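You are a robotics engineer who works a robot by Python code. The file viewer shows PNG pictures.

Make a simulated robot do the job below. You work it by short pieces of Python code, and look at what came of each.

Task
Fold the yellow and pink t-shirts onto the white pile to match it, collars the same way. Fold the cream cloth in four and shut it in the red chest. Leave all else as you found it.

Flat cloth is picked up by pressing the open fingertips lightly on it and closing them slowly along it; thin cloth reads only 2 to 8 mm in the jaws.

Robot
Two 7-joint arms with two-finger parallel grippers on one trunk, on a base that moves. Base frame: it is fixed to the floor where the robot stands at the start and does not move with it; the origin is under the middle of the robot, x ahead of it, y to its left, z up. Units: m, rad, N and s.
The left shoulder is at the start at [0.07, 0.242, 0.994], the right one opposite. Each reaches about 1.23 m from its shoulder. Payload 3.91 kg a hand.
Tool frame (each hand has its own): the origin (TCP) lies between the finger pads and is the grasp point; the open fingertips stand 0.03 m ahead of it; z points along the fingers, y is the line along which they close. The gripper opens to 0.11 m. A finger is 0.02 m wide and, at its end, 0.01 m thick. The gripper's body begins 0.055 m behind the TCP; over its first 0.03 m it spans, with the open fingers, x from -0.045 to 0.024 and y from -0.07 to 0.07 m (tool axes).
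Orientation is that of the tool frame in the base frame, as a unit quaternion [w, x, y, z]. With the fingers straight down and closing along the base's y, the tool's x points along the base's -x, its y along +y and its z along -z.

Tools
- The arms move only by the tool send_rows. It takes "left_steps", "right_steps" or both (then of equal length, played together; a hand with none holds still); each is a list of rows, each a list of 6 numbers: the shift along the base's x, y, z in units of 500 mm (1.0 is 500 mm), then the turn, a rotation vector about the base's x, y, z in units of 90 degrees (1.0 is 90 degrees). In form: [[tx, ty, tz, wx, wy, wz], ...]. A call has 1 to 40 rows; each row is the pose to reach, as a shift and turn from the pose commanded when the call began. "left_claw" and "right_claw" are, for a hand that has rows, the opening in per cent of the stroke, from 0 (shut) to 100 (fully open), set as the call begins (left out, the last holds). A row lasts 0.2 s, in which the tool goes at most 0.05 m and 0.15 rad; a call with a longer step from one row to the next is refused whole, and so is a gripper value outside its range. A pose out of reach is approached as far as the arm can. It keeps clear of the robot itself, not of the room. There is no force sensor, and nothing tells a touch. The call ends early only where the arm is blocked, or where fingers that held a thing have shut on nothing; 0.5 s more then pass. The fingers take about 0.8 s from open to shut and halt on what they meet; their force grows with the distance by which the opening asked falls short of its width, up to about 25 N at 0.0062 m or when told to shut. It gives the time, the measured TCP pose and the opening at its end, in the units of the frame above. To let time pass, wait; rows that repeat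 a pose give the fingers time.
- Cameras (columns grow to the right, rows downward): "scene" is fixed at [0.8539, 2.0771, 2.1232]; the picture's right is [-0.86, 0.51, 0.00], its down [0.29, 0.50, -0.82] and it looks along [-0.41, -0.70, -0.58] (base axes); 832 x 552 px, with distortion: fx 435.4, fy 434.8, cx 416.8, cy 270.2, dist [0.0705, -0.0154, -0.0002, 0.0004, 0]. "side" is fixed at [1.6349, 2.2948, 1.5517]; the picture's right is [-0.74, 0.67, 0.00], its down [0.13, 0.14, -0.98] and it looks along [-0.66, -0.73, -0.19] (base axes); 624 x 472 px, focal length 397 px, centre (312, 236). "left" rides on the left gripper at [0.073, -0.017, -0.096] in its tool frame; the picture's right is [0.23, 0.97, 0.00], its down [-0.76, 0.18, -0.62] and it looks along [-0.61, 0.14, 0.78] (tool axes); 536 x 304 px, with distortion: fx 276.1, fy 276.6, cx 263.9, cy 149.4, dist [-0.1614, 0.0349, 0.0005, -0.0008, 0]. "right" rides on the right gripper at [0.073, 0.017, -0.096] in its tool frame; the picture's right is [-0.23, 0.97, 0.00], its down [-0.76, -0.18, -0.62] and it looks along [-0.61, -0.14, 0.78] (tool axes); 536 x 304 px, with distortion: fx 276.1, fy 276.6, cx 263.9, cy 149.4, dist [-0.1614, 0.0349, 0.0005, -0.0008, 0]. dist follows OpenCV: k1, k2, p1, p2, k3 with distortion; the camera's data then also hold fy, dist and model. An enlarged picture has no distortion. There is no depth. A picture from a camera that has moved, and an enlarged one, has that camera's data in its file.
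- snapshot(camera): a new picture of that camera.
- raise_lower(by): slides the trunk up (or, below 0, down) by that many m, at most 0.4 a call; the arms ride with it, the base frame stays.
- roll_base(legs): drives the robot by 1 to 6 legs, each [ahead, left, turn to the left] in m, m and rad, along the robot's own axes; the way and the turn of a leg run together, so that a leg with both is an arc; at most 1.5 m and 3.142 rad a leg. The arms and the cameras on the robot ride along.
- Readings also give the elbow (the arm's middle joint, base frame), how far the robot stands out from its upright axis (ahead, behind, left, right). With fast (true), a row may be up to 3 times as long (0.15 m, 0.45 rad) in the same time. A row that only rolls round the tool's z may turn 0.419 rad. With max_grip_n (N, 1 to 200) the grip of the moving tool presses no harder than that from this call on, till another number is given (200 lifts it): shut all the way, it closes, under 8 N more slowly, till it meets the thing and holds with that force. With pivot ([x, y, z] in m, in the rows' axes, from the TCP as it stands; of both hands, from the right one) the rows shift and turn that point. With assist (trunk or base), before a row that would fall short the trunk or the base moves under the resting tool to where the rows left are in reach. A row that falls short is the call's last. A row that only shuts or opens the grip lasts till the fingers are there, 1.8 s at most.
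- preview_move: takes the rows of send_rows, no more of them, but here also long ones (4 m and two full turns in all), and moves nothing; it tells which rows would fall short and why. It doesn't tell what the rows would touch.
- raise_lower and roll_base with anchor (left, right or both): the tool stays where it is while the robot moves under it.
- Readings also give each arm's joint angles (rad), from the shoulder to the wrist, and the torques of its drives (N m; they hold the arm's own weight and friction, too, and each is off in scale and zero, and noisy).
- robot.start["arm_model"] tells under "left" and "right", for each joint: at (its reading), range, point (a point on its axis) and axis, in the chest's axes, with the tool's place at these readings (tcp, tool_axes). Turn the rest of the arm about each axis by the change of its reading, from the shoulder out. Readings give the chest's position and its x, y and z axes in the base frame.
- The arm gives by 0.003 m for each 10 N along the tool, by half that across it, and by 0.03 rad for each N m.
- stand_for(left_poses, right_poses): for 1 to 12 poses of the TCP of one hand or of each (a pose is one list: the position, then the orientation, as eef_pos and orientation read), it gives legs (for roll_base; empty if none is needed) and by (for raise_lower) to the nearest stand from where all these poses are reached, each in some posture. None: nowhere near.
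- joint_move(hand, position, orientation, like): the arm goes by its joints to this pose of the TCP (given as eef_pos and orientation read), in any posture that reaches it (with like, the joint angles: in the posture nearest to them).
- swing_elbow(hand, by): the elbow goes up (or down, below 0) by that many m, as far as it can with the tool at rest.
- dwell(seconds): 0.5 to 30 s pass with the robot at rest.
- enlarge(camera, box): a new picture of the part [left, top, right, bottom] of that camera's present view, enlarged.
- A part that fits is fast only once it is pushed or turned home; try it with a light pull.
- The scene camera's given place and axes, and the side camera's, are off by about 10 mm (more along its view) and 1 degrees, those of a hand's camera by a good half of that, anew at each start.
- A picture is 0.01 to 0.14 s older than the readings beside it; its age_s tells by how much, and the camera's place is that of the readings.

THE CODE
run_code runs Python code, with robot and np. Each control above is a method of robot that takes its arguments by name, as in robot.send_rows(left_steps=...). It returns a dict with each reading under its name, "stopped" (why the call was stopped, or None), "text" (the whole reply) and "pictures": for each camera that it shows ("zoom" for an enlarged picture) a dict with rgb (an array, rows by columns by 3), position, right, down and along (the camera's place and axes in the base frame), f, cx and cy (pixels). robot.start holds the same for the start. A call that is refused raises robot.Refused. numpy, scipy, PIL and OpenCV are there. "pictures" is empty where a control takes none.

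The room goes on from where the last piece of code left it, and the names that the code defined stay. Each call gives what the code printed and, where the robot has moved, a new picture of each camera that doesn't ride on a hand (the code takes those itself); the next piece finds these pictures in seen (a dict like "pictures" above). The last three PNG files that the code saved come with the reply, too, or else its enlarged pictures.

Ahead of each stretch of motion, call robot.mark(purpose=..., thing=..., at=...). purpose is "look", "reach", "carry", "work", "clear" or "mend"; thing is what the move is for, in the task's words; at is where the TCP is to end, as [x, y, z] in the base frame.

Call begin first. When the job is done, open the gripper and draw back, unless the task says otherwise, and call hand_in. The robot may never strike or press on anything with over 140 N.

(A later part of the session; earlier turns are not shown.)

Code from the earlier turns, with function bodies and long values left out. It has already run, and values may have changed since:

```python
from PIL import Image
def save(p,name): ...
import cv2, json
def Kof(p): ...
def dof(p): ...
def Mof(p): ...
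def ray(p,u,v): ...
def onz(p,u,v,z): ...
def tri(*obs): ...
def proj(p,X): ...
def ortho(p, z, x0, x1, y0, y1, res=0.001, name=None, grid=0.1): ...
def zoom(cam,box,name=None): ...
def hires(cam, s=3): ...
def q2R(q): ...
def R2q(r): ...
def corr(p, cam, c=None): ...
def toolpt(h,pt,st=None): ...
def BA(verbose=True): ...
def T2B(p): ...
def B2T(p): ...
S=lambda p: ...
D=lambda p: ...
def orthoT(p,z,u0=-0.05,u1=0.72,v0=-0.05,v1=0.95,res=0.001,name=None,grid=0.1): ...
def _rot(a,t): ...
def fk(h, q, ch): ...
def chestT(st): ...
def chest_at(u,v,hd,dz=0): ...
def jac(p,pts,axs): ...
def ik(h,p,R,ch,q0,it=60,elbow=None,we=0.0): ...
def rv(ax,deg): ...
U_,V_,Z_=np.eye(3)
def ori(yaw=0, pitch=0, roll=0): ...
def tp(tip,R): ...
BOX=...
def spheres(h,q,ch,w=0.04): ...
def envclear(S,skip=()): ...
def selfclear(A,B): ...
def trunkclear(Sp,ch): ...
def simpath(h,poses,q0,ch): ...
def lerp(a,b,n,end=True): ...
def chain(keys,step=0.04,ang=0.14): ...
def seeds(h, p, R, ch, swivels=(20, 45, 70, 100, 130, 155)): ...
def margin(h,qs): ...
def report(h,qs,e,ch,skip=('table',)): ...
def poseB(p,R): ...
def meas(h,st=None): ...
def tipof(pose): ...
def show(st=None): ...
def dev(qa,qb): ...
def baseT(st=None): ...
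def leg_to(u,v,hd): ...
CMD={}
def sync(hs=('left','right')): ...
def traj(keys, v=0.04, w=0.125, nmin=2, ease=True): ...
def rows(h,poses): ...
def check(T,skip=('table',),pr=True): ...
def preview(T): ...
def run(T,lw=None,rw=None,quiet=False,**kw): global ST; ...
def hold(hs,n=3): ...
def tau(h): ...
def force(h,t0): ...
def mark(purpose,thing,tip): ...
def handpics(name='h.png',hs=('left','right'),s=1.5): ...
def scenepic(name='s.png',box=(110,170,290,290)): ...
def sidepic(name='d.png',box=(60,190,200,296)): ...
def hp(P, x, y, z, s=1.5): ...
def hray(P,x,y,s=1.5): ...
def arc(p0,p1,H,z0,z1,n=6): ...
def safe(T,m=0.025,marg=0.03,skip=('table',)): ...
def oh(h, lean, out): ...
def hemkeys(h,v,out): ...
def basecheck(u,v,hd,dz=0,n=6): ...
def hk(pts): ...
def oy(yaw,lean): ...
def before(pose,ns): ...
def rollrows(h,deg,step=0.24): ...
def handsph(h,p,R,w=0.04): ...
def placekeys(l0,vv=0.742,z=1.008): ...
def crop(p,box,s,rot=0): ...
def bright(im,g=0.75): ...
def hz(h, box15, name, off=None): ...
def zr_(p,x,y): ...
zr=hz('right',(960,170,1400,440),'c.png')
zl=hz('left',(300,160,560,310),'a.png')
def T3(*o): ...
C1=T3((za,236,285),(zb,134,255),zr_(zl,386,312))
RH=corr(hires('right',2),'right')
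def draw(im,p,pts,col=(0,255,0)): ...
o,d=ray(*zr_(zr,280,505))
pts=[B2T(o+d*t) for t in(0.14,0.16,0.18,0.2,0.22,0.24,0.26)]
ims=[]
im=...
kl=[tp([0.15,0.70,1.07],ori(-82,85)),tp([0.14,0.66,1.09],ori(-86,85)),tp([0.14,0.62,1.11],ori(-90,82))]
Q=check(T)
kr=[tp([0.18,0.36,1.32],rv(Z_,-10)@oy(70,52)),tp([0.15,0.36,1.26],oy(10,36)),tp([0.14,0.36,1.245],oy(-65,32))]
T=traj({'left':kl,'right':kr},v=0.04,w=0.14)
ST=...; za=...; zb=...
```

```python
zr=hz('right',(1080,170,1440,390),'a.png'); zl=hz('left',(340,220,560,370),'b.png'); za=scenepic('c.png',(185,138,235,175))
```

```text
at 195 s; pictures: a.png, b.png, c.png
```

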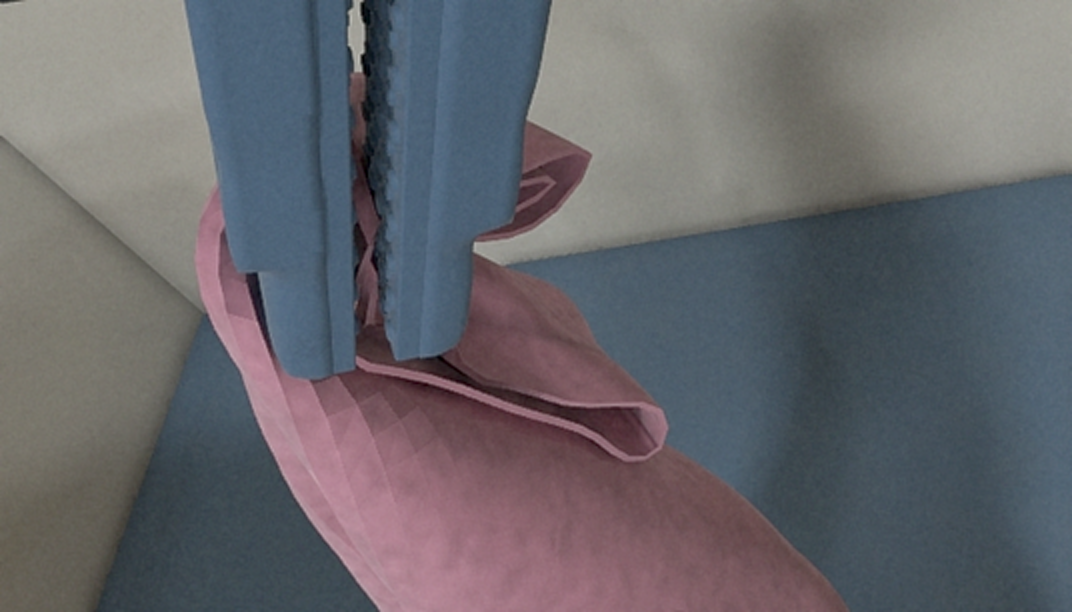

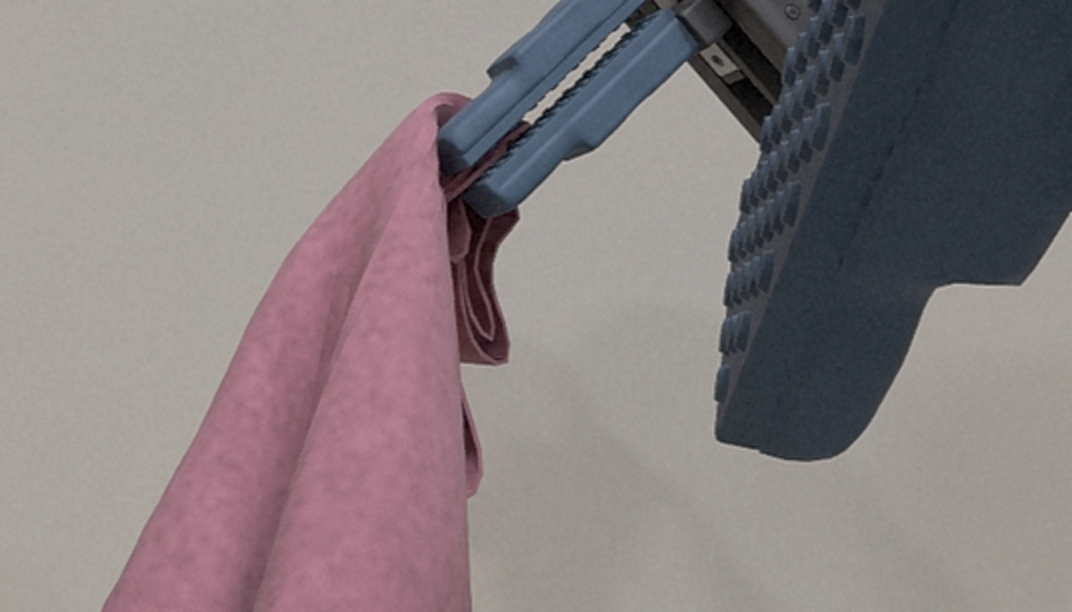

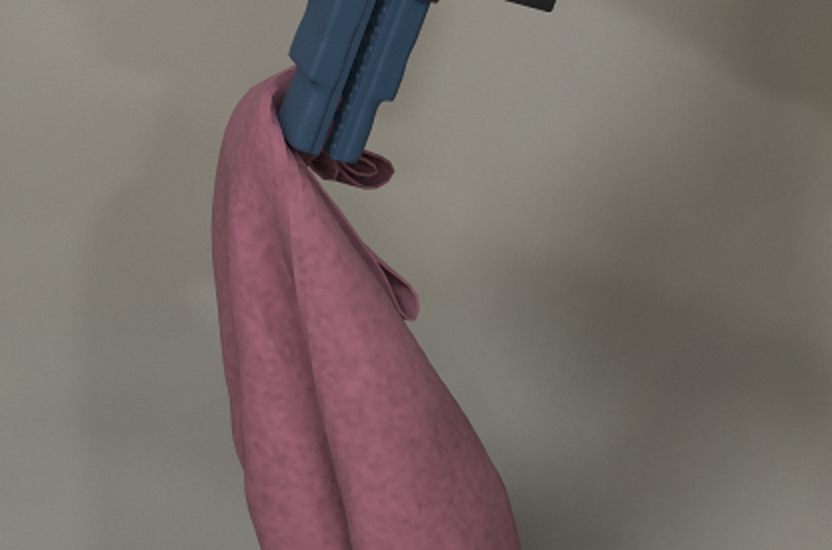

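```python
kr=[tp([0.03,0.37,1.225],oy(-65,34)),tp([0.05,0.37,1.185],oy(-65,32)),tp([0.15,0.37,1.125],oy(-60,28)),tp([0.26,0.37,1.035],oy(-55,24)),tp([0.345,0.37,0.93],oy(-50,22)),tp([0.39,0.37,0.83],oy(-45,22))]
kl=[tp([0.14,0.63,1.10],ori(-90,76)),tp([0.15,0.64,1.08],ori(-90,68)),tp([0.16,0.65,1.05],ori(-88,55)),tp([0.18,0.65,1.02],ori(-85,42)),tp([0.2,0.64,0.99],ori(-80,30)),tp([0.21,0.62,0.97],ori(-75,22))]
T=traj({'left':kl,'right':kr},v=0.035,w=0.12)
if safe(T,skip=('table','pink')):
    mark('carry','pink t-shirt',[0.39,0.37,0.83]); run(T)
    P=handpics(); za=scenepic('a.png',(160,185,270,258)); zb=sidepic('b.png',(90,220,180,288))
```

```text
left 21 rows err 0.000 marg 0.49 j4 shelf 0.111 bottles 0.161 trunk 0.23 elbow v 1.20..1.35 z 1.08..1.16 q [ 1.07  0.39 -1.37  1.72  0.99 -1.27  0.34] handtable 0.230
right 21 rows err 0.000 marg 0.25 j6 shelf 0.066 pile 0.231 trunk 0.19 elbow v 0.30..0.44 z 1.06..1.11 q [ 0.77  0.39 -0.61  1.05  0.71 -1.21  0.69] handtable 0.087
arms apart 0.171 at row 20
t 199.9 stopped None
  left tip [0.2103 0.6202 0.97  ] z [ 0.1  -0.36 -0.93] w 0.0801 elbow [0.18 1.21 1.17] q [1.089, 0.394, -1.389, 1.73, 0.991, -1.258, 0.354]
  right tip [0.3894 0.3707 0.8295] z [ 0.38 -0.   -0.93] w 0.0041 elbow [-0.2   0.44  1.06] q [0.764, 0.396, -0.607, 1.059, 0.703, -1.206, 0.693]
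   dev left [ 0.3  0.2 -0. ] mm 0.003 rad w 0.0801
   dev right [-0.7  0.7 -0.5] mm 0.005 rad w 0.0041
at 201 s; pictures: scene, side, h.png, a.png, b.png
```

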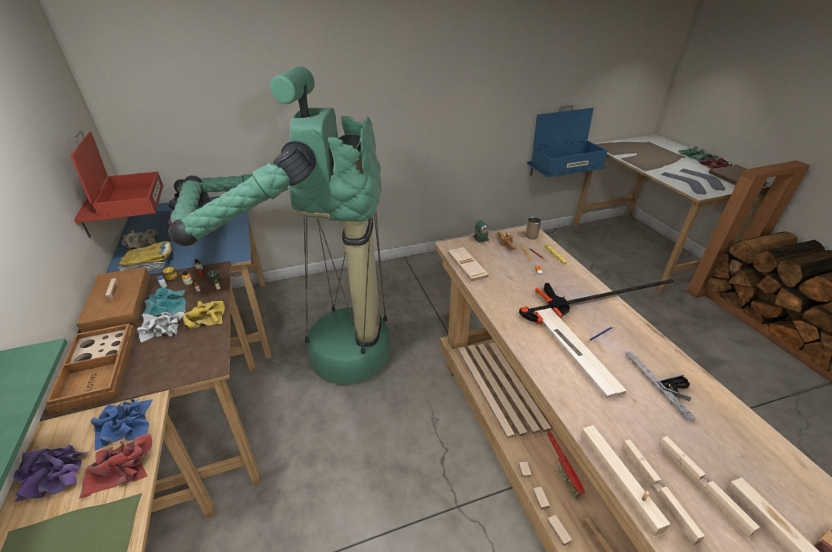

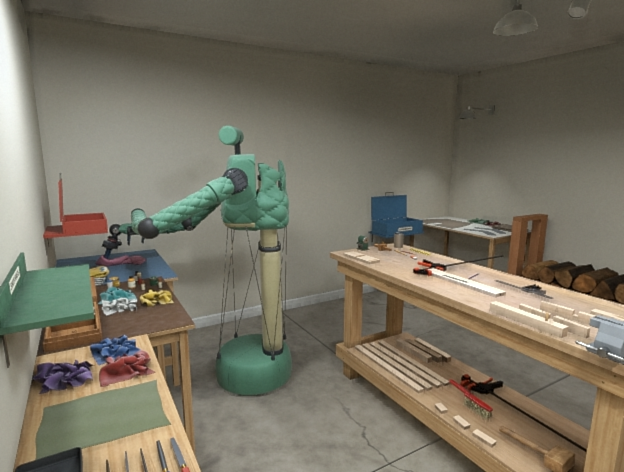

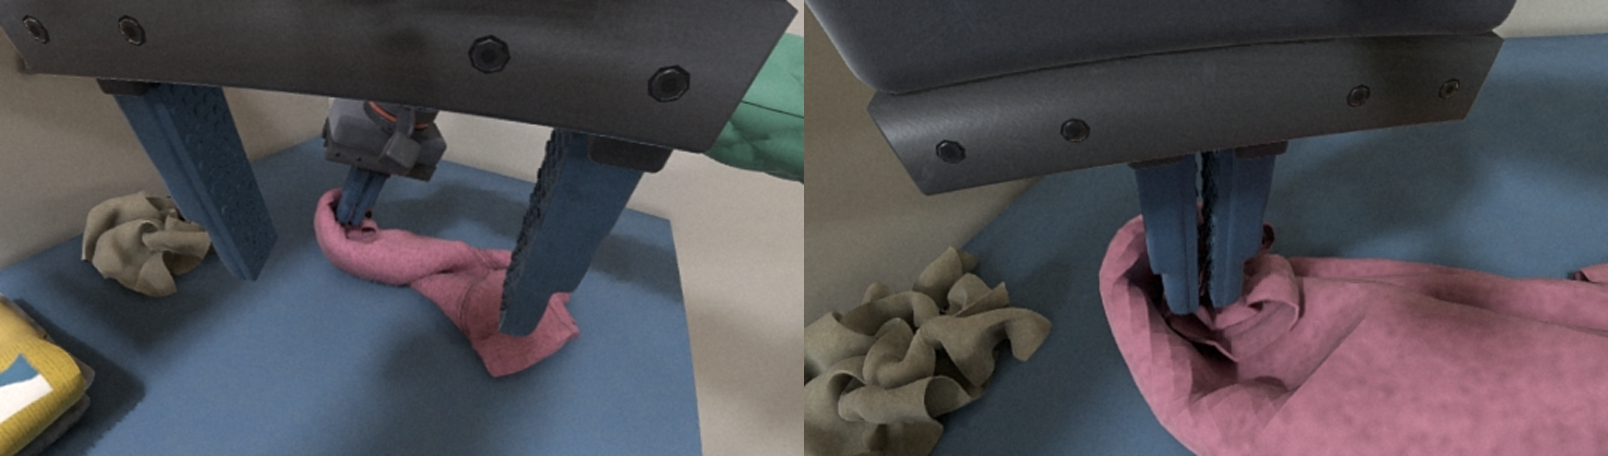

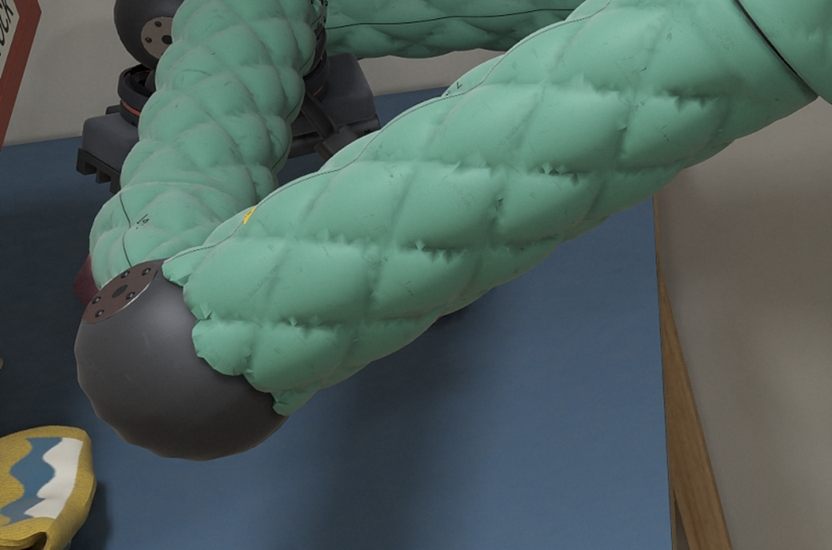

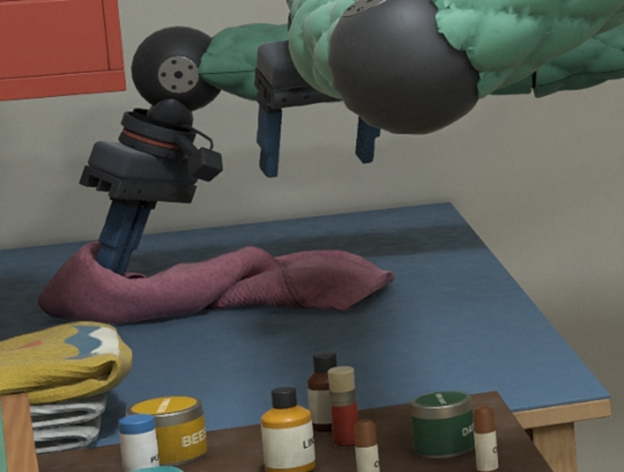

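```python
show()
P=handpics('hp.png',['left','right'])
scenepic('sc.png',(110,170,290,290))
print(BOX)
```

```text
t 199.9 stopped None
  left tip [0.2103 0.6202 0.97  ] z [ 0.1  -0.36 -0.93] w 0.0801 elbow [0.18 1.21 1.17] q [1.089, 0.394, -1.389, 1.73, 0.991, -1.258, 0.354]
  right tip [0.3894 0.3707 0.8295] z [ 0.38 -0.   -0.93] w 0.0041 elbow [-0.2   0.44  1.06] q [0.764, 0.396, -0.607, 1.059, 0.703, -1.206, 0.693]
{'table': ([0, 0, 0.75], [0.7, 0.892, 0.78]), 'rwall': ([-3, -1, 0], [3, -0.012, 3]), 'bwall': ([0.695, -1, 0], [2, 3, 3]), 'shelf': ([0.37, 0.468, 1.079], [0.7, 0.815, 1.175]), 'lid': ([0.58, 0.468, 1.17], [0.615, 0.815, 1.445]), 'brown': ([0.095, 0.887, 0.76], [0.7, 1.8, 0.798]), 'bottles': ([0.13, 0.915, 0.79], [0.42, 1.2, 0.875]), 'wbox': ([0.45, 0.89, 0.79], [0.7, 1.3, 0.91]), 'bench': ([-1.7, 1.2, 0], [-0.95, 3, 1.0]), 'pink': ([0.1, 0.68, 0.78], [0.26, 0.85, 0.84]), 'pile': ([0.39, 0.655, 0.78], [0.62, 0.83, 0.855])}
at 204 s; pictures: hp.png, sc.png
```

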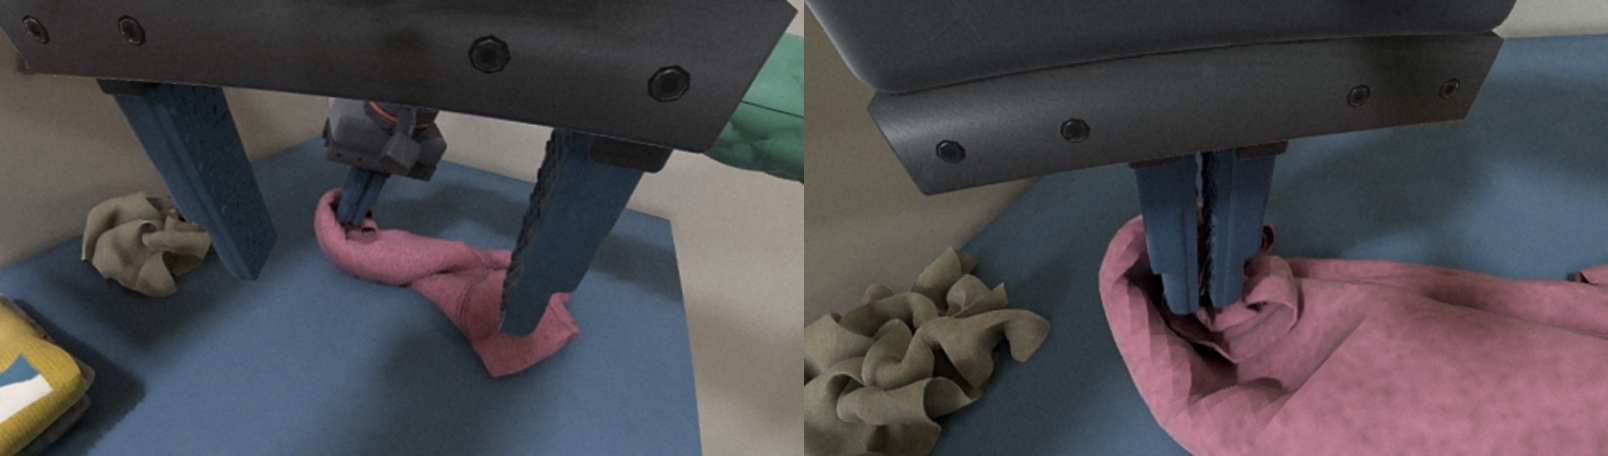

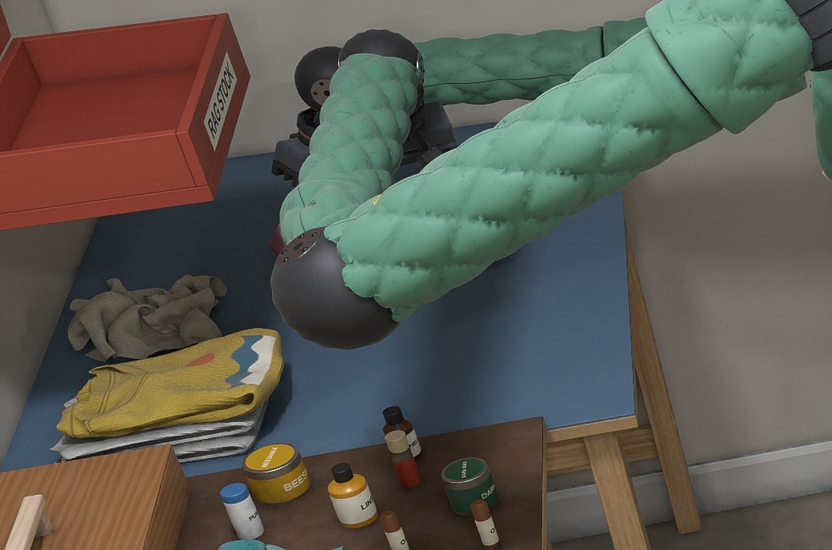

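```python
pR=hz('right',(1060,170,1400,400),'a.png')
pL=hz('left',(290,160,600,390),'b.png')
print(pR['rgb'].shape,pL['rgb'].shape)
```

```text
(306, 536, 3) (306, 536, 3)
at 204 s; pictures: a.png, b.png
```

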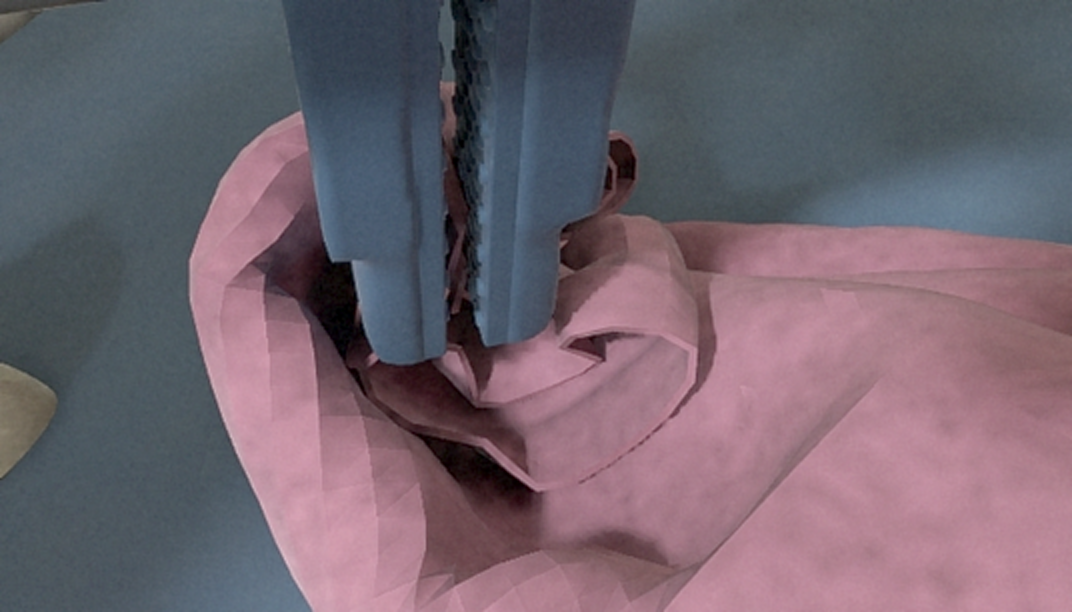

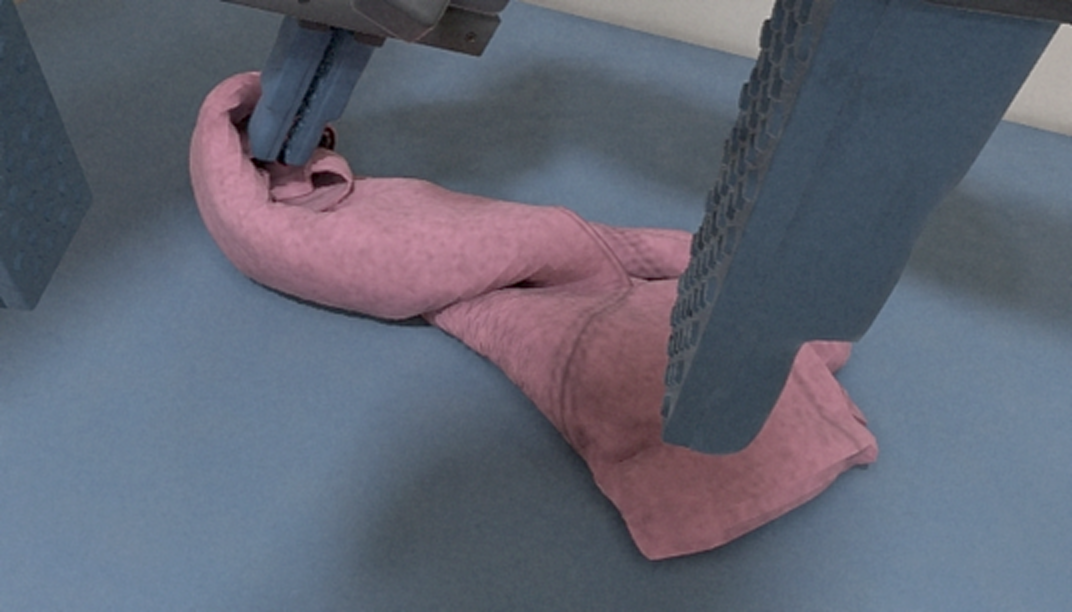

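```python
BOX.pop('pink',None)
print([ (j['range']) for j in robot.start['arm_model']['right']['joints']] if 'joints' in robot.start['arm_model']['right'] else robot.start['arm_model']['right'].keys())
K=[tp((0.405,0.345,0.84),oy(10,22)),tp((0.44,0.315,0.845),oy(70,22)),tp((0.475,0.30,0.83),oy(125,22))]
T=traj({'right':K},w=0.14)
print(len(T['right']))
print(safe(T))
```

```text
dict_keys(['at', 'range', 'point', 'axis', 'slides', 'tcp', 'tool_axes'])
24
right 24 rows err 0.000 marg 0.32 j4 shelf 0.075 bwall 0.202 trunk 0.20 elbow v 0.41..0.48 z 1.06..1.19 q [ 1.12  0.25 -0.99  0.35  1.14 -0.95 -2.56] handtable 0.087
arms apart 0.158 at row 23
NOT SAFE right hand would fall short: row 23, 24 (row 23: the arm is stretched; short by 0.004 m and 0.07 rad; the last pose is in reach with the trunk moved by -0.05 m; with assist the robot looks for a place from which the rows are in reach)
False
at 204 s; pictures: scene, side
```

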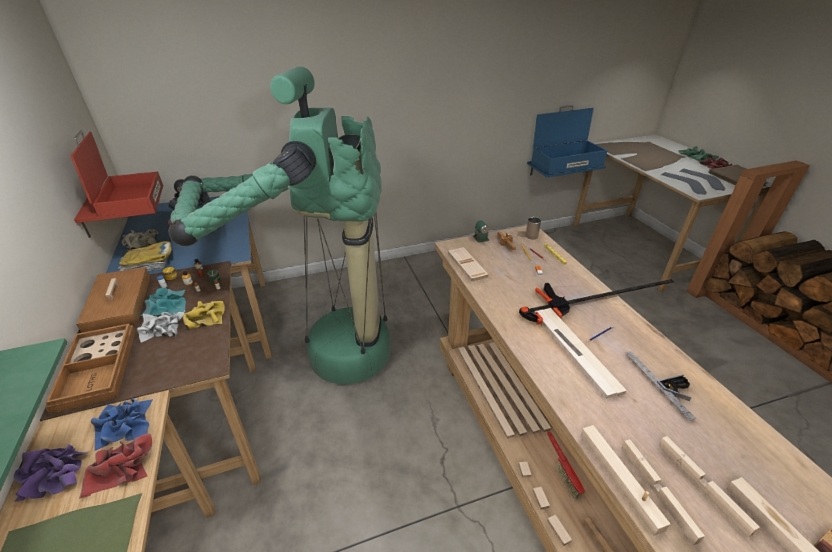

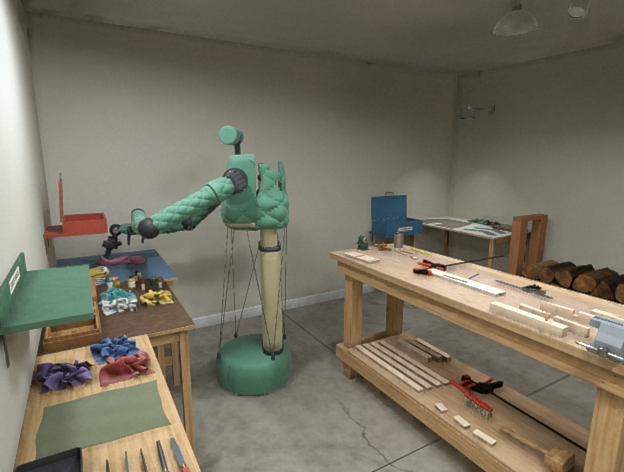

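```python
def simbase(ns,anch=('left','right'),n=10,dz=0):
    u0,v0,h0=baseT(); z0=chestT(ST)[0][2]-0.993; Q={h:[np.array(ST[h+'_joint angles'])] for h in('left','right')}
    for t in np.linspace(0,1,n+1)[1:]:
        c=chest_at(u0+t*(ns[0]-u0),v0+t*(ns[1]-v0),h0+t*(ns[2]-h0),z0+dz*t)
        for h in Q:
            if h in anch:
                p,R=fk(h,Q[h][0],chestT(ST))[:2]; q,e,_=ik(h,p,R,c,Q[h][-1],it=25)
            else: q=Q[h][-1]
            Q[h].append(q)
    return {h:Q[h][-1] for h in Q},c
def simseq(q,c,seqs,start):
    out={}
    for h,ks in seqs.items():
        qs,e=simpath(h,chain([start[h]]+ks),q[h],c); print('  ',h,report(h,qs,e,c),'q',np.round(qs[-1],2)); out[h]=qs[-1]
    for h in q: out.setdefault(h,q[h])
    print('   apart %.3f'%selfclear(spheres('left',out['left'],c,0.04),spheres('right',out['right'],c,0.04)))
    return out
print(baseT(),chestT(ST)[0])
for ns in [(-0.45,0.85,-30),(-0.45,0.78,-33),(-0.46,0.72,-36)]:
    q,c=simbase(ns); print(ns)
    for h in q: print('  ',h,report(h,[q[h]],0,c),np.round(q[h],2))
    q2=simseq(q,c,{'right':K},CMD)
    q3=simseq(q2,c,{'right':[tp((0.42,0.18,0.9),oy(70,15))],'left':[tp((0.40,0.36,0.9),oy(-60,20)),tp((0.46,0.32,0.8),oy(-45,20))]},{'right':K[-1],'left':CMD['left']})
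```

```text
(np.float64(-0.4608614031563719), np.float64(1.002186956778583), np.float64(-20.837423039365238)) [-0.4465  0.997   1.4023]
(-0.45, 0.85, -30)
   left err 0.000 marg 0.47 j4 shelf 0.111 pile 0.223 trunk 0.28 elbow v 1.20..1.20 z 1.20..1.20 [ 0.99  0.86 -1.34  2.05  1.   -1.19  0.39]
   right err 0.000 marg 0.54 j2 shelf 0.074 pile 0.231 trunk 0.14 elbow v 0.37..0.37 z 1.04..1.04 [ 0.77  0.14 -0.76  1.1   0.56 -1.25  0.84]
   right err 0.000 marg 0.44 j2 shelf 0.077 bwall 0.200 trunk 0.14 elbow v 0.32..0.38 z 1.04..1.18 q [ 1.1   0.04 -1.2   0.49  1.09 -0.94 -2.29]
   apart 0.218
   right err 0.000 marg 0.44 j2 rwall 0.098 shelf 0.120 trunk 0.18 elbow v 0.30..0.38 z 1.18..1.20 q [ 1.15  0.18 -1.1   0.57  1.09 -1.17 -1.43]
   left err 0.003 marg 0.10 j4 shelf 0.020 pile 0.192 trunk 0.15 elbow v 0.66..1.20 z 1.18..1.20 q [ 1.14 -0.21 -1.37  0.14  0.9  -1.01  0.26]
   apart 0.038
(-0.45, 0.78, -33)
   left err 0.000 marg 0.36 j4 shelf 0.111 pile 0.223 trunk 0.30 elbow v 1.20..1.20 z 1.24..1.24 [ 0.94  1.07 -1.33  2.16  1.01 -1.12  0.38]
   right err 0.000 marg 0.44 j2 shelf 0.074 pile 0.231 trunk 0.12 elbow v 0.33..0.33 z 1.03..1.03 [ 0.76  0.04 -0.82  1.11  0.5  -1.27  0.91]
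   right err 0.000 marg 0.36 j2 shelf 0.077 bwall 0.200 trunk 0.12 elbow v 0.28..0.34 z 1.03..1.17 q [ 1.1  -0.04 -1.29  0.56  1.07 -0.94 -2.16]
   apart 0.243
   right err 0.000 marg 0.36 j2 rwall 0.098 shelf 0.124 trunk 0.17 elbow v 0.24..0.33 z 1.17..1.19 q [ 1.14  0.12 -1.17  0.69  1.07 -1.19 -1.29]
   left err 0.000 marg 0.37 j4 shelf 0.003 pile 0.192 trunk 0.20 elbow v 0.75..1.20 z 1.15..1.24 q [ 1.07  0.2  -1.38  0.8   0.81 -1.19  0.52]
   apart 0.037
(-0.46, 0.72, -36)
   left err 0.000 marg 0.30 j4 shelf 0.111 pile 0.223 trunk 0.32 elbow v 1.19..1.19 z 1.28..1.28 [ 0.9   1.26 -1.32  2.21  1.04 -1.02  0.34]
   right err 0.000 marg 0.33 j2 shelf 0.074 pile 0.231 trunk 0.11 elbow v 0.31..0.31 z 1.03..1.03 [ 0.76 -0.08 -0.87  1.06  0.45 -1.26  0.95]
   right err 0.000 marg 0.22 j2 shelf 0.077 rwall 0.197 trunk 0.11 elbow v 0.26..0.32 z 1.04..1.18 q [ 1.1  -0.18 -1.32  0.47  1.05 -0.93 -2.14]
   apart 0.247
   right err 0.000 marg 0.22 j2 rwall 0.098 shelf 0.125 trunk 0.15 elbow v 0.22..0.32 z 1.18..1.19 q [ 1.14  0.01 -1.21  0.68  1.04 -1.19 -1.23]
   left err 0.000 marg 0.31 j4 shelf -0.003 pile 0.192 trunk 0.23 elbow v 0.76..1.19 z 1.15..1.28 q [ 1.03  0.4  -1.35  1.02  0.8  -1.22  0.57]
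   apart 0.037
at 204 s; pictures: none, as the robot has not moved
```

```python
K=[tp((0.385,0.325,0.842),oy(0,22)),tp((0.36,0.27,0.84),oy(42,20)),tp((0.33,0.228,0.822),oy(70,16))]
T=traj({'right':K},w=0.14)
if safe(T):
    mark('work','pink t-shirt',(0.33,0.228,0.822))
    run(T)
    P=handpics('hp.png',['left','right'])
    pR=hz('right',(1040,150,1420,410),'a.png')
```

```text
right 17 rows err 0.000 marg 0.80 j6 shelf 0.076 rwall 0.147 trunk 0.20 elbow v 0.36..0.44 z 1.06..1.14 q [ 0.92  0.58 -0.91  0.87  1.06 -1.14 -1.44] handtable 0.081
arms apart 0.175 at row 0
t 208.2 stopped None
  left tip [0.2103 0.6203 0.9701] z [ 0.1  -0.36 -0.93] w 0.0801 elbow [0.18 1.21 1.17] q [1.089, 0.396, -1.388, 1.733, 0.993, -1.258, 0.354]
  right tip [0.3298 0.2283 0.8221] z [ 0.28  0.   -0.96] w 0.0038 elbow [-0.22  0.36  1.14] q [0.913, 0.576, -0.89, 0.887, 1.042, -1.147, -1.438]
   dev right [-0.2  0.3  0.1] mm 0.004 rad w 0.0038
at 209 s; pictures: scene, side, hp.png, a.png
```

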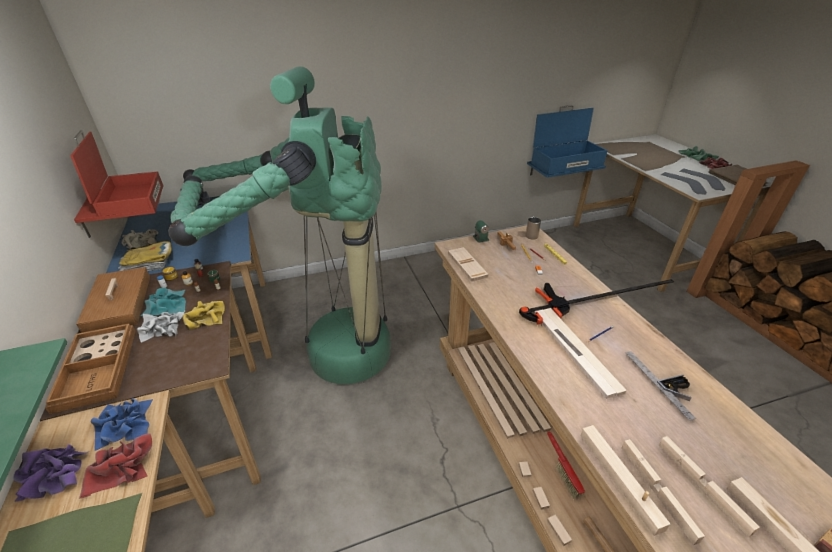

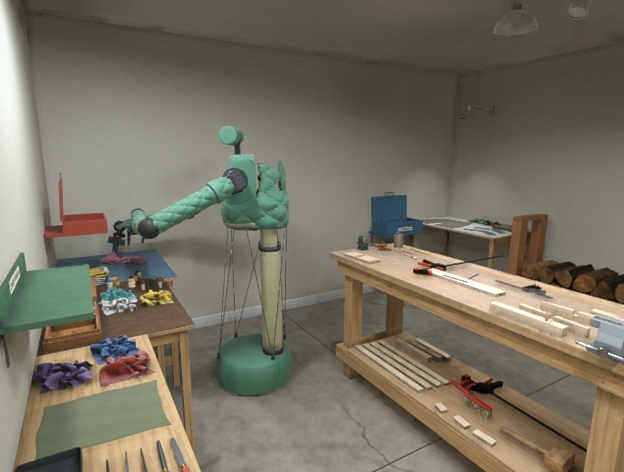

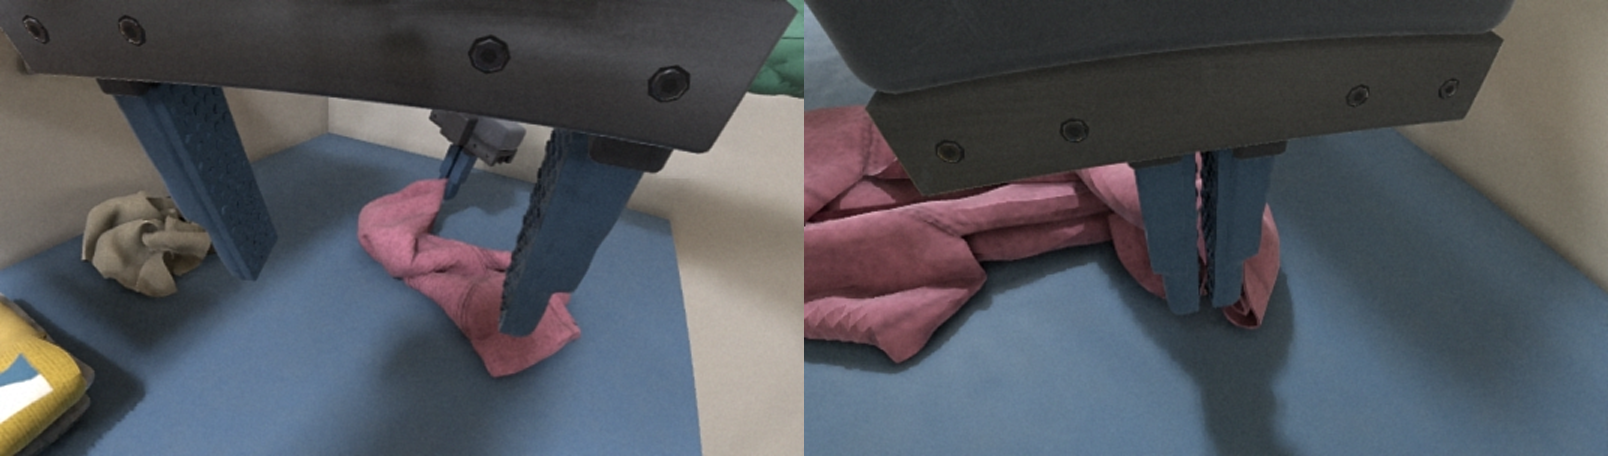

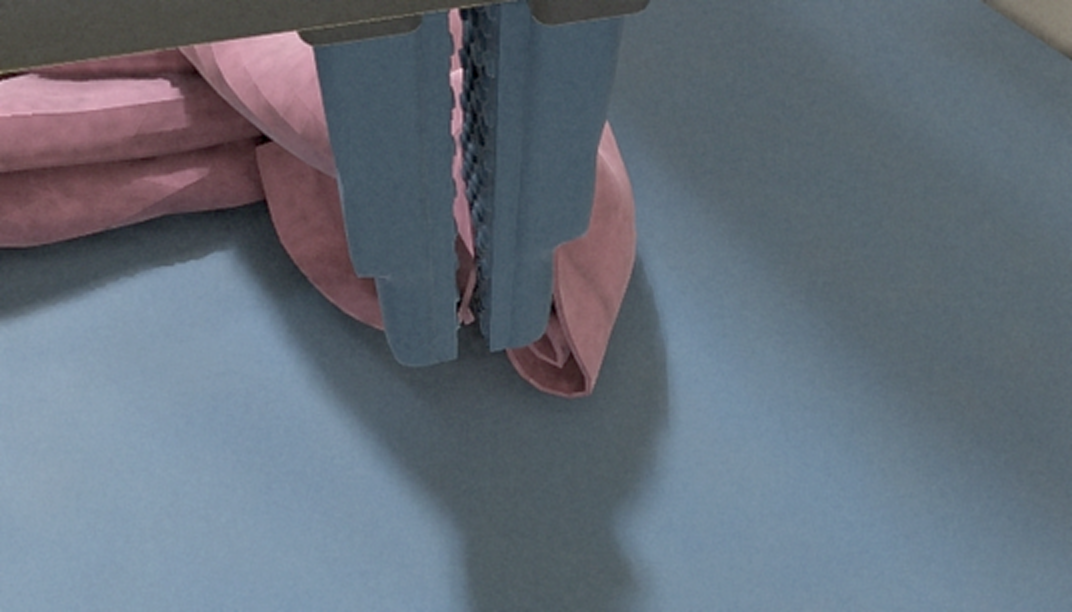

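```python
K=[tp((0.328,0.222,0.822),oy(70,16)),tp((0.32,0.195,0.845),oy(68,16)),tp((0.31,0.185,0.90),oy(62,14))]
T=traj({'right':K},v=0.03)
T={'right':[CMD['right']]*2+T['right']}
if safe(T):
    mark('clear','pink t-shirt',(0.31,0.185,0.90))
    run(T,rw=0.075)
    P=handpics('hp.png',['left','right'])
    pR=hz('right',(1000,170,1420,450),'a.png')
    pL=hz('left',(330,150,560,310),'b.png')
```

```text
right 8 rows err 0.000 marg 0.72 j6 rwall 0.113 shelf 0.213 trunk 0.24 elbow v 0.33..0.36 z 1.13..1.17 q [ 0.96  0.65 -0.86  0.94  1.07 -1.28 -1.32] handtable 0.081
arms apart 0.292 at row 0
t 211.5 stopped None
  left tip [0.21   0.6201 0.9701] z [ 0.1  -0.36 -0.93] w 0.0801 elbow [0.18 1.21 1.17] q [1.089, 0.398, -1.388, 1.733, 0.993, -1.258, 0.354]
  right tip [0.3092 0.1843 0.9001] z [ 0.24  0.   -0.97] w 0.0745 elbow [-0.23  0.33  1.17] q [0.967, 0.653, -0.873, 0.951, 1.073, -1.274, -1.309]
   dev right [-0.8 -0.7  0.1] mm 0.004 rad w 0.0745
at 211 s; pictures: scene, side, hp.png, a.png, b.png
```

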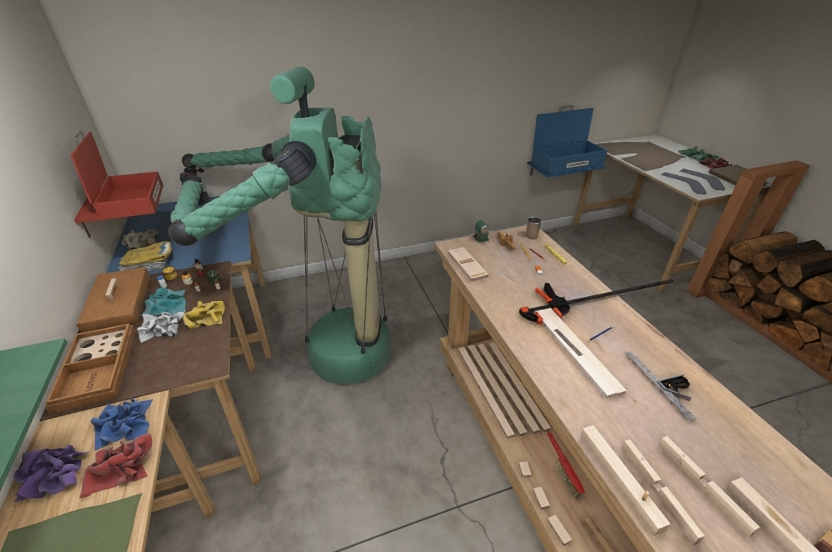

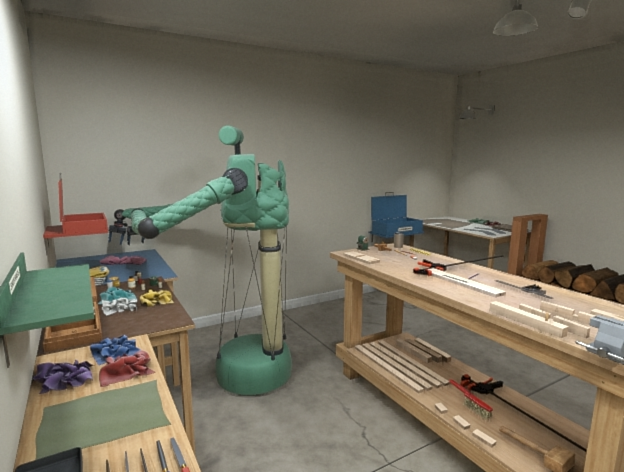

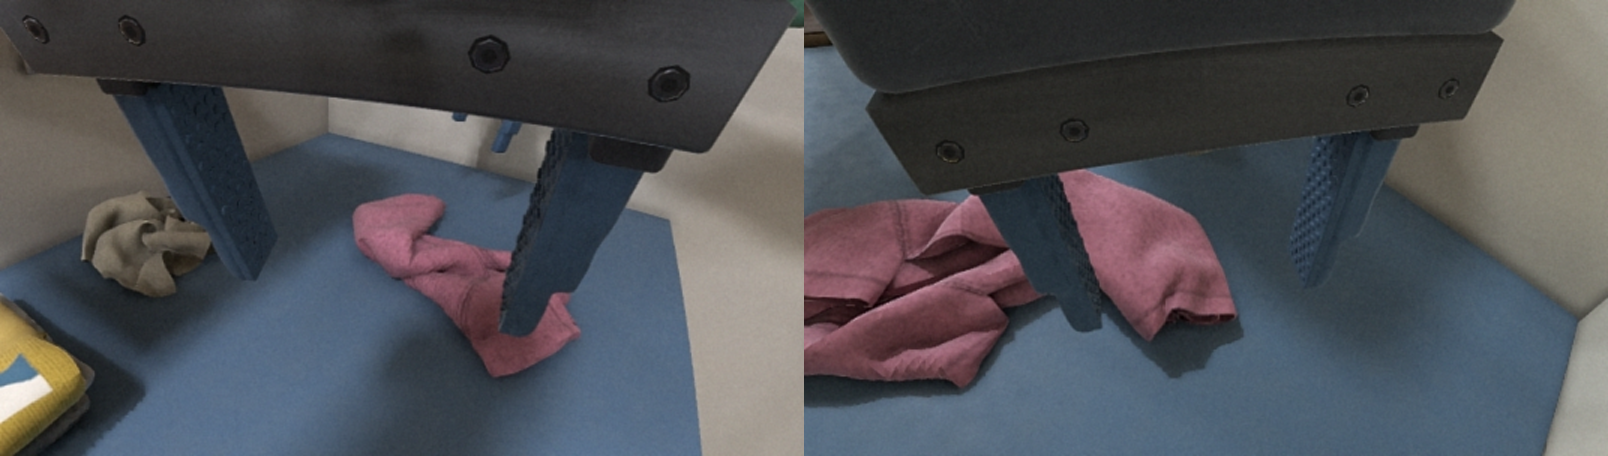

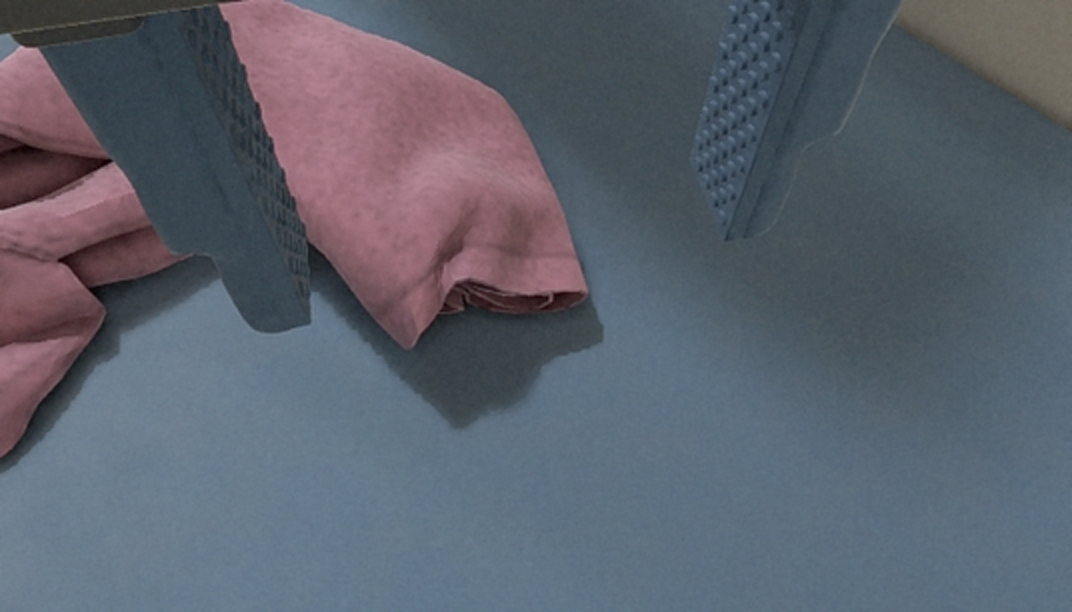

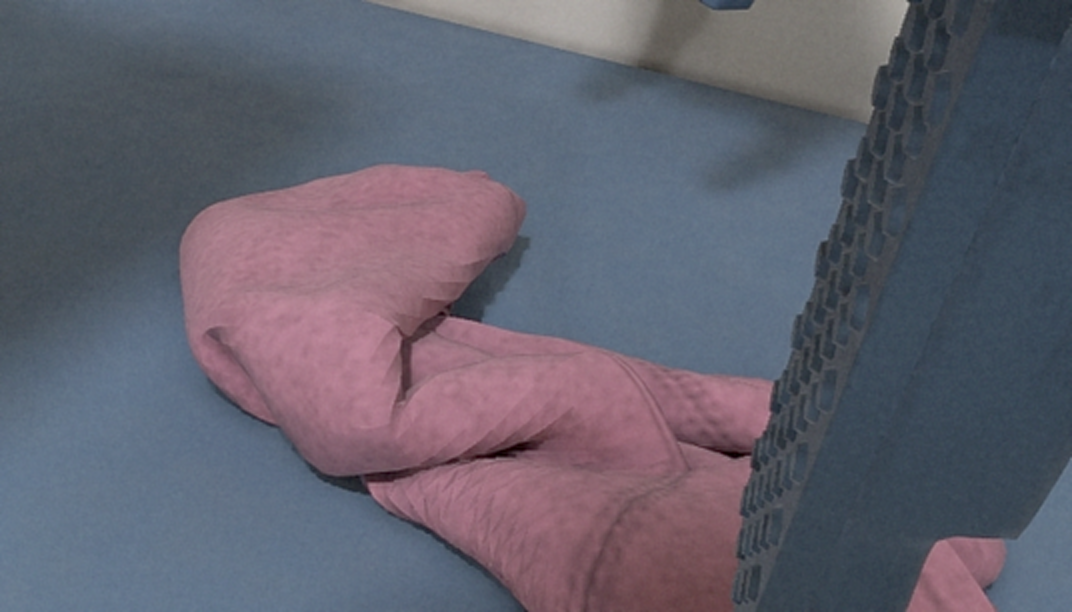

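```python
pR2=hz('right',(1125,275,1255,355),'a.png')
pR3=hz('right',(804,150,1110,410),'b.png')
sp=scenepic('sc.png',(160,190,260,256))
```

```text
at 211 s; pictures: a.png, b.png, sc.png
```

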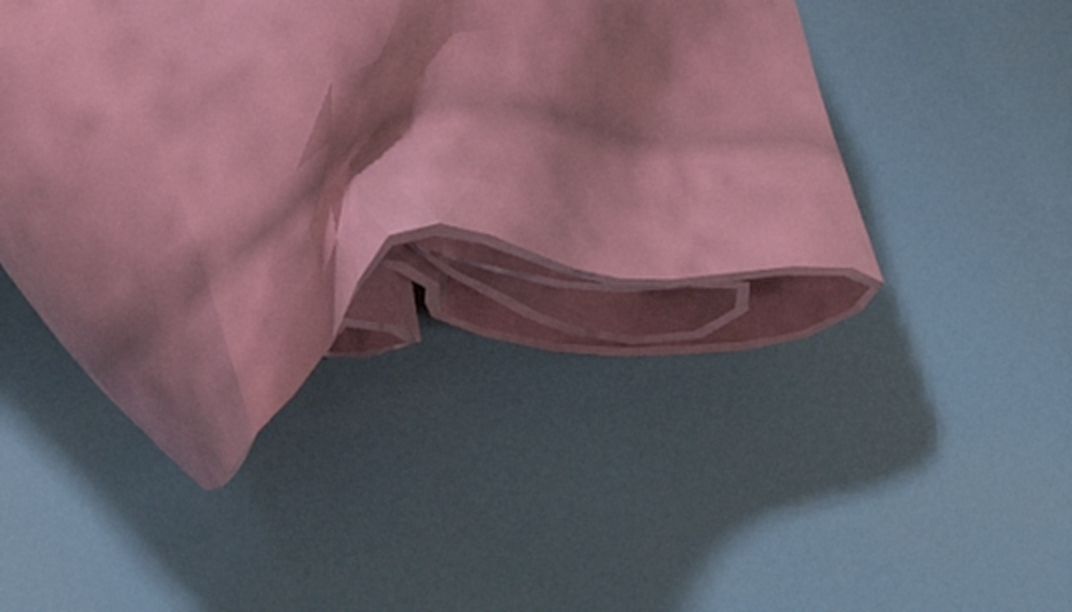

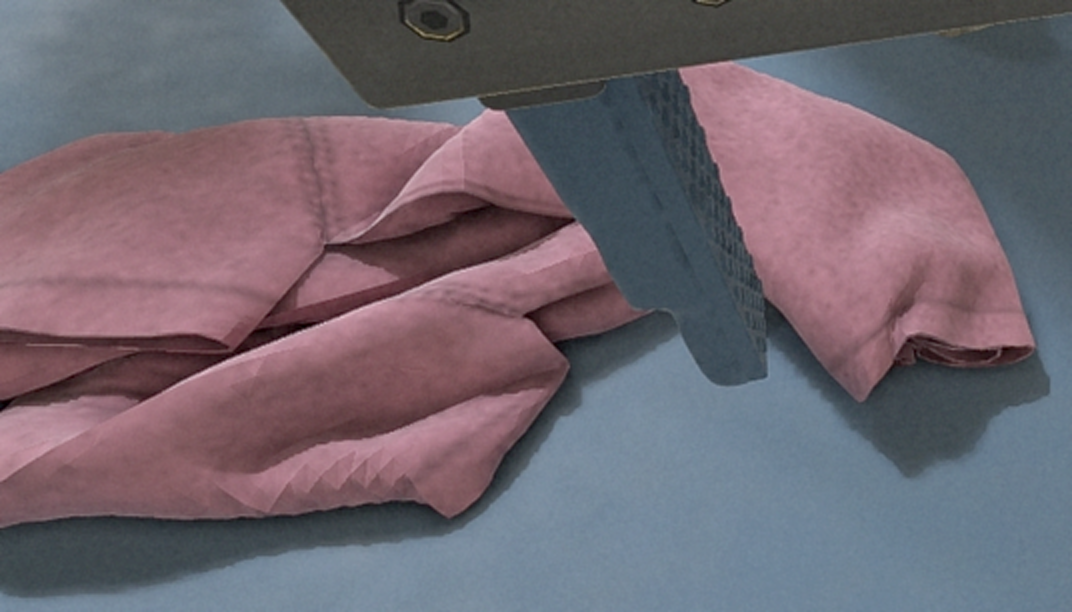

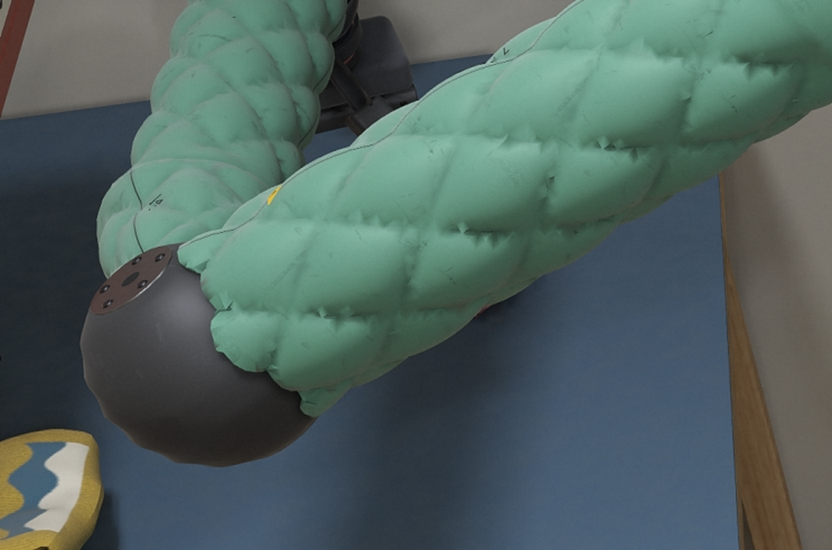

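```python
pL2=hz('left',(385,180,465,235),'b.png')
print('cams',B2T(pR2['position']),B2T(pL2['position']))
for nm,(x,y) in {'A':(215,490),'crease':(400,235),'rfold':(880,280),'bottom':(600,355),'edge':(0,260),'loop':(410,345)}.items():
    p,xx,yy=zr_(pR2,x,y)
    print(nm,[np.round(B2T(onz(p,xx,yy,z)),3) for z in (0.78,0.80,0.82)])
# draw the rays of A and the right fold into the left picture
im=np.array(Image.open('b.png'))
H_,W_=pL2['rgb'].shape[:2]
for (x,y),col in (((215,490),(255,255,0)),((880,280),(0,255,255)),((400,235),(0,255,0))):
    p,xx,yy=zr_(pR2,x,y)
    for z in np.arange(0.78,0.841,0.01):
        q=proj(pL2,np.array([onz(p,xx,yy,z)]))[0]; X=int(((W_-1-q[0])+.5)*2-.5); Y=int(((H_-1-q[1])+.5)*2-.5)
        cv2.circle(im,(X,Y),3,col,-1); cv2.putText(im,'%.2f'%z,(X+4,Y),0,0.4,col,1)
Image.fromarray(im).save('b.png')
```

```text
cams [0.2257 0.1208 1.0193] [0.1578 0.7149 1.0512]
A [array([0.332, 0.232, 0.78 ]), array([0.323, 0.223, 0.8  ]), array([0.314, 0.214, 0.82 ])]
crease [array([0.362, 0.245, 0.78 ]), array([0.351, 0.235, 0.8  ]), array([0.339, 0.224, 0.82 ])]
rfold [array([0.398, 0.214, 0.78 ]), array([0.384, 0.206, 0.8  ]), array([0.369, 0.199, 0.82 ])]
bottom [array([0.369, 0.223, 0.78 ]), array([0.357, 0.215, 0.8  ]), array([0.345, 0.206, 0.82 ])]
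edge [array([0.33 , 0.264, 0.78 ]), array([0.321, 0.252, 0.8  ]), array([0.312, 0.24 , 0.82 ])]
loop [array([0.355, 0.235, 0.78 ]), array([0.344, 0.225, 0.8  ]), array([0.334, 0.216, 0.82 ])]
at 211 s; pictures: b.png
```

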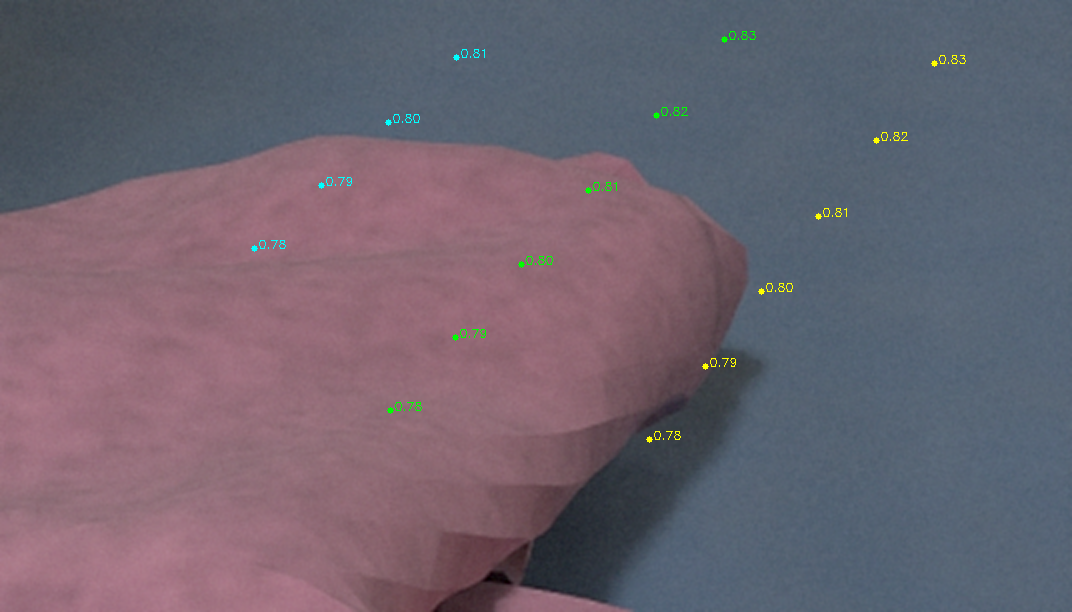

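```python
def enh(name,out,s=25,g=4.0):
    im=np.array(Image.open(name).convert('RGB')).astype(np.float32); r=cv2.GaussianBlur(im[...,0],(0,0),1.5)
    lo=cv2.GaussianBlur(r,(0,0),s); e=np.clip(128+g*128*(r-lo)/(lo+5),0,255).astype(np.uint8); Image.fromarray(e).save(out)
pL3=hz('left',(345,180,475,290),'b.png'); enh('b.png','b2.png',12,5)
pR3=hz('right',(1060,165,1260,350),'a.png'); enh('a.png','a2.png',12,5)
im=np.array(Image.open('a.png')); Image.fromarray(im).save('a.png')
```

```text
at 211 s; pictures: b2.png, a2.png, a.png
```

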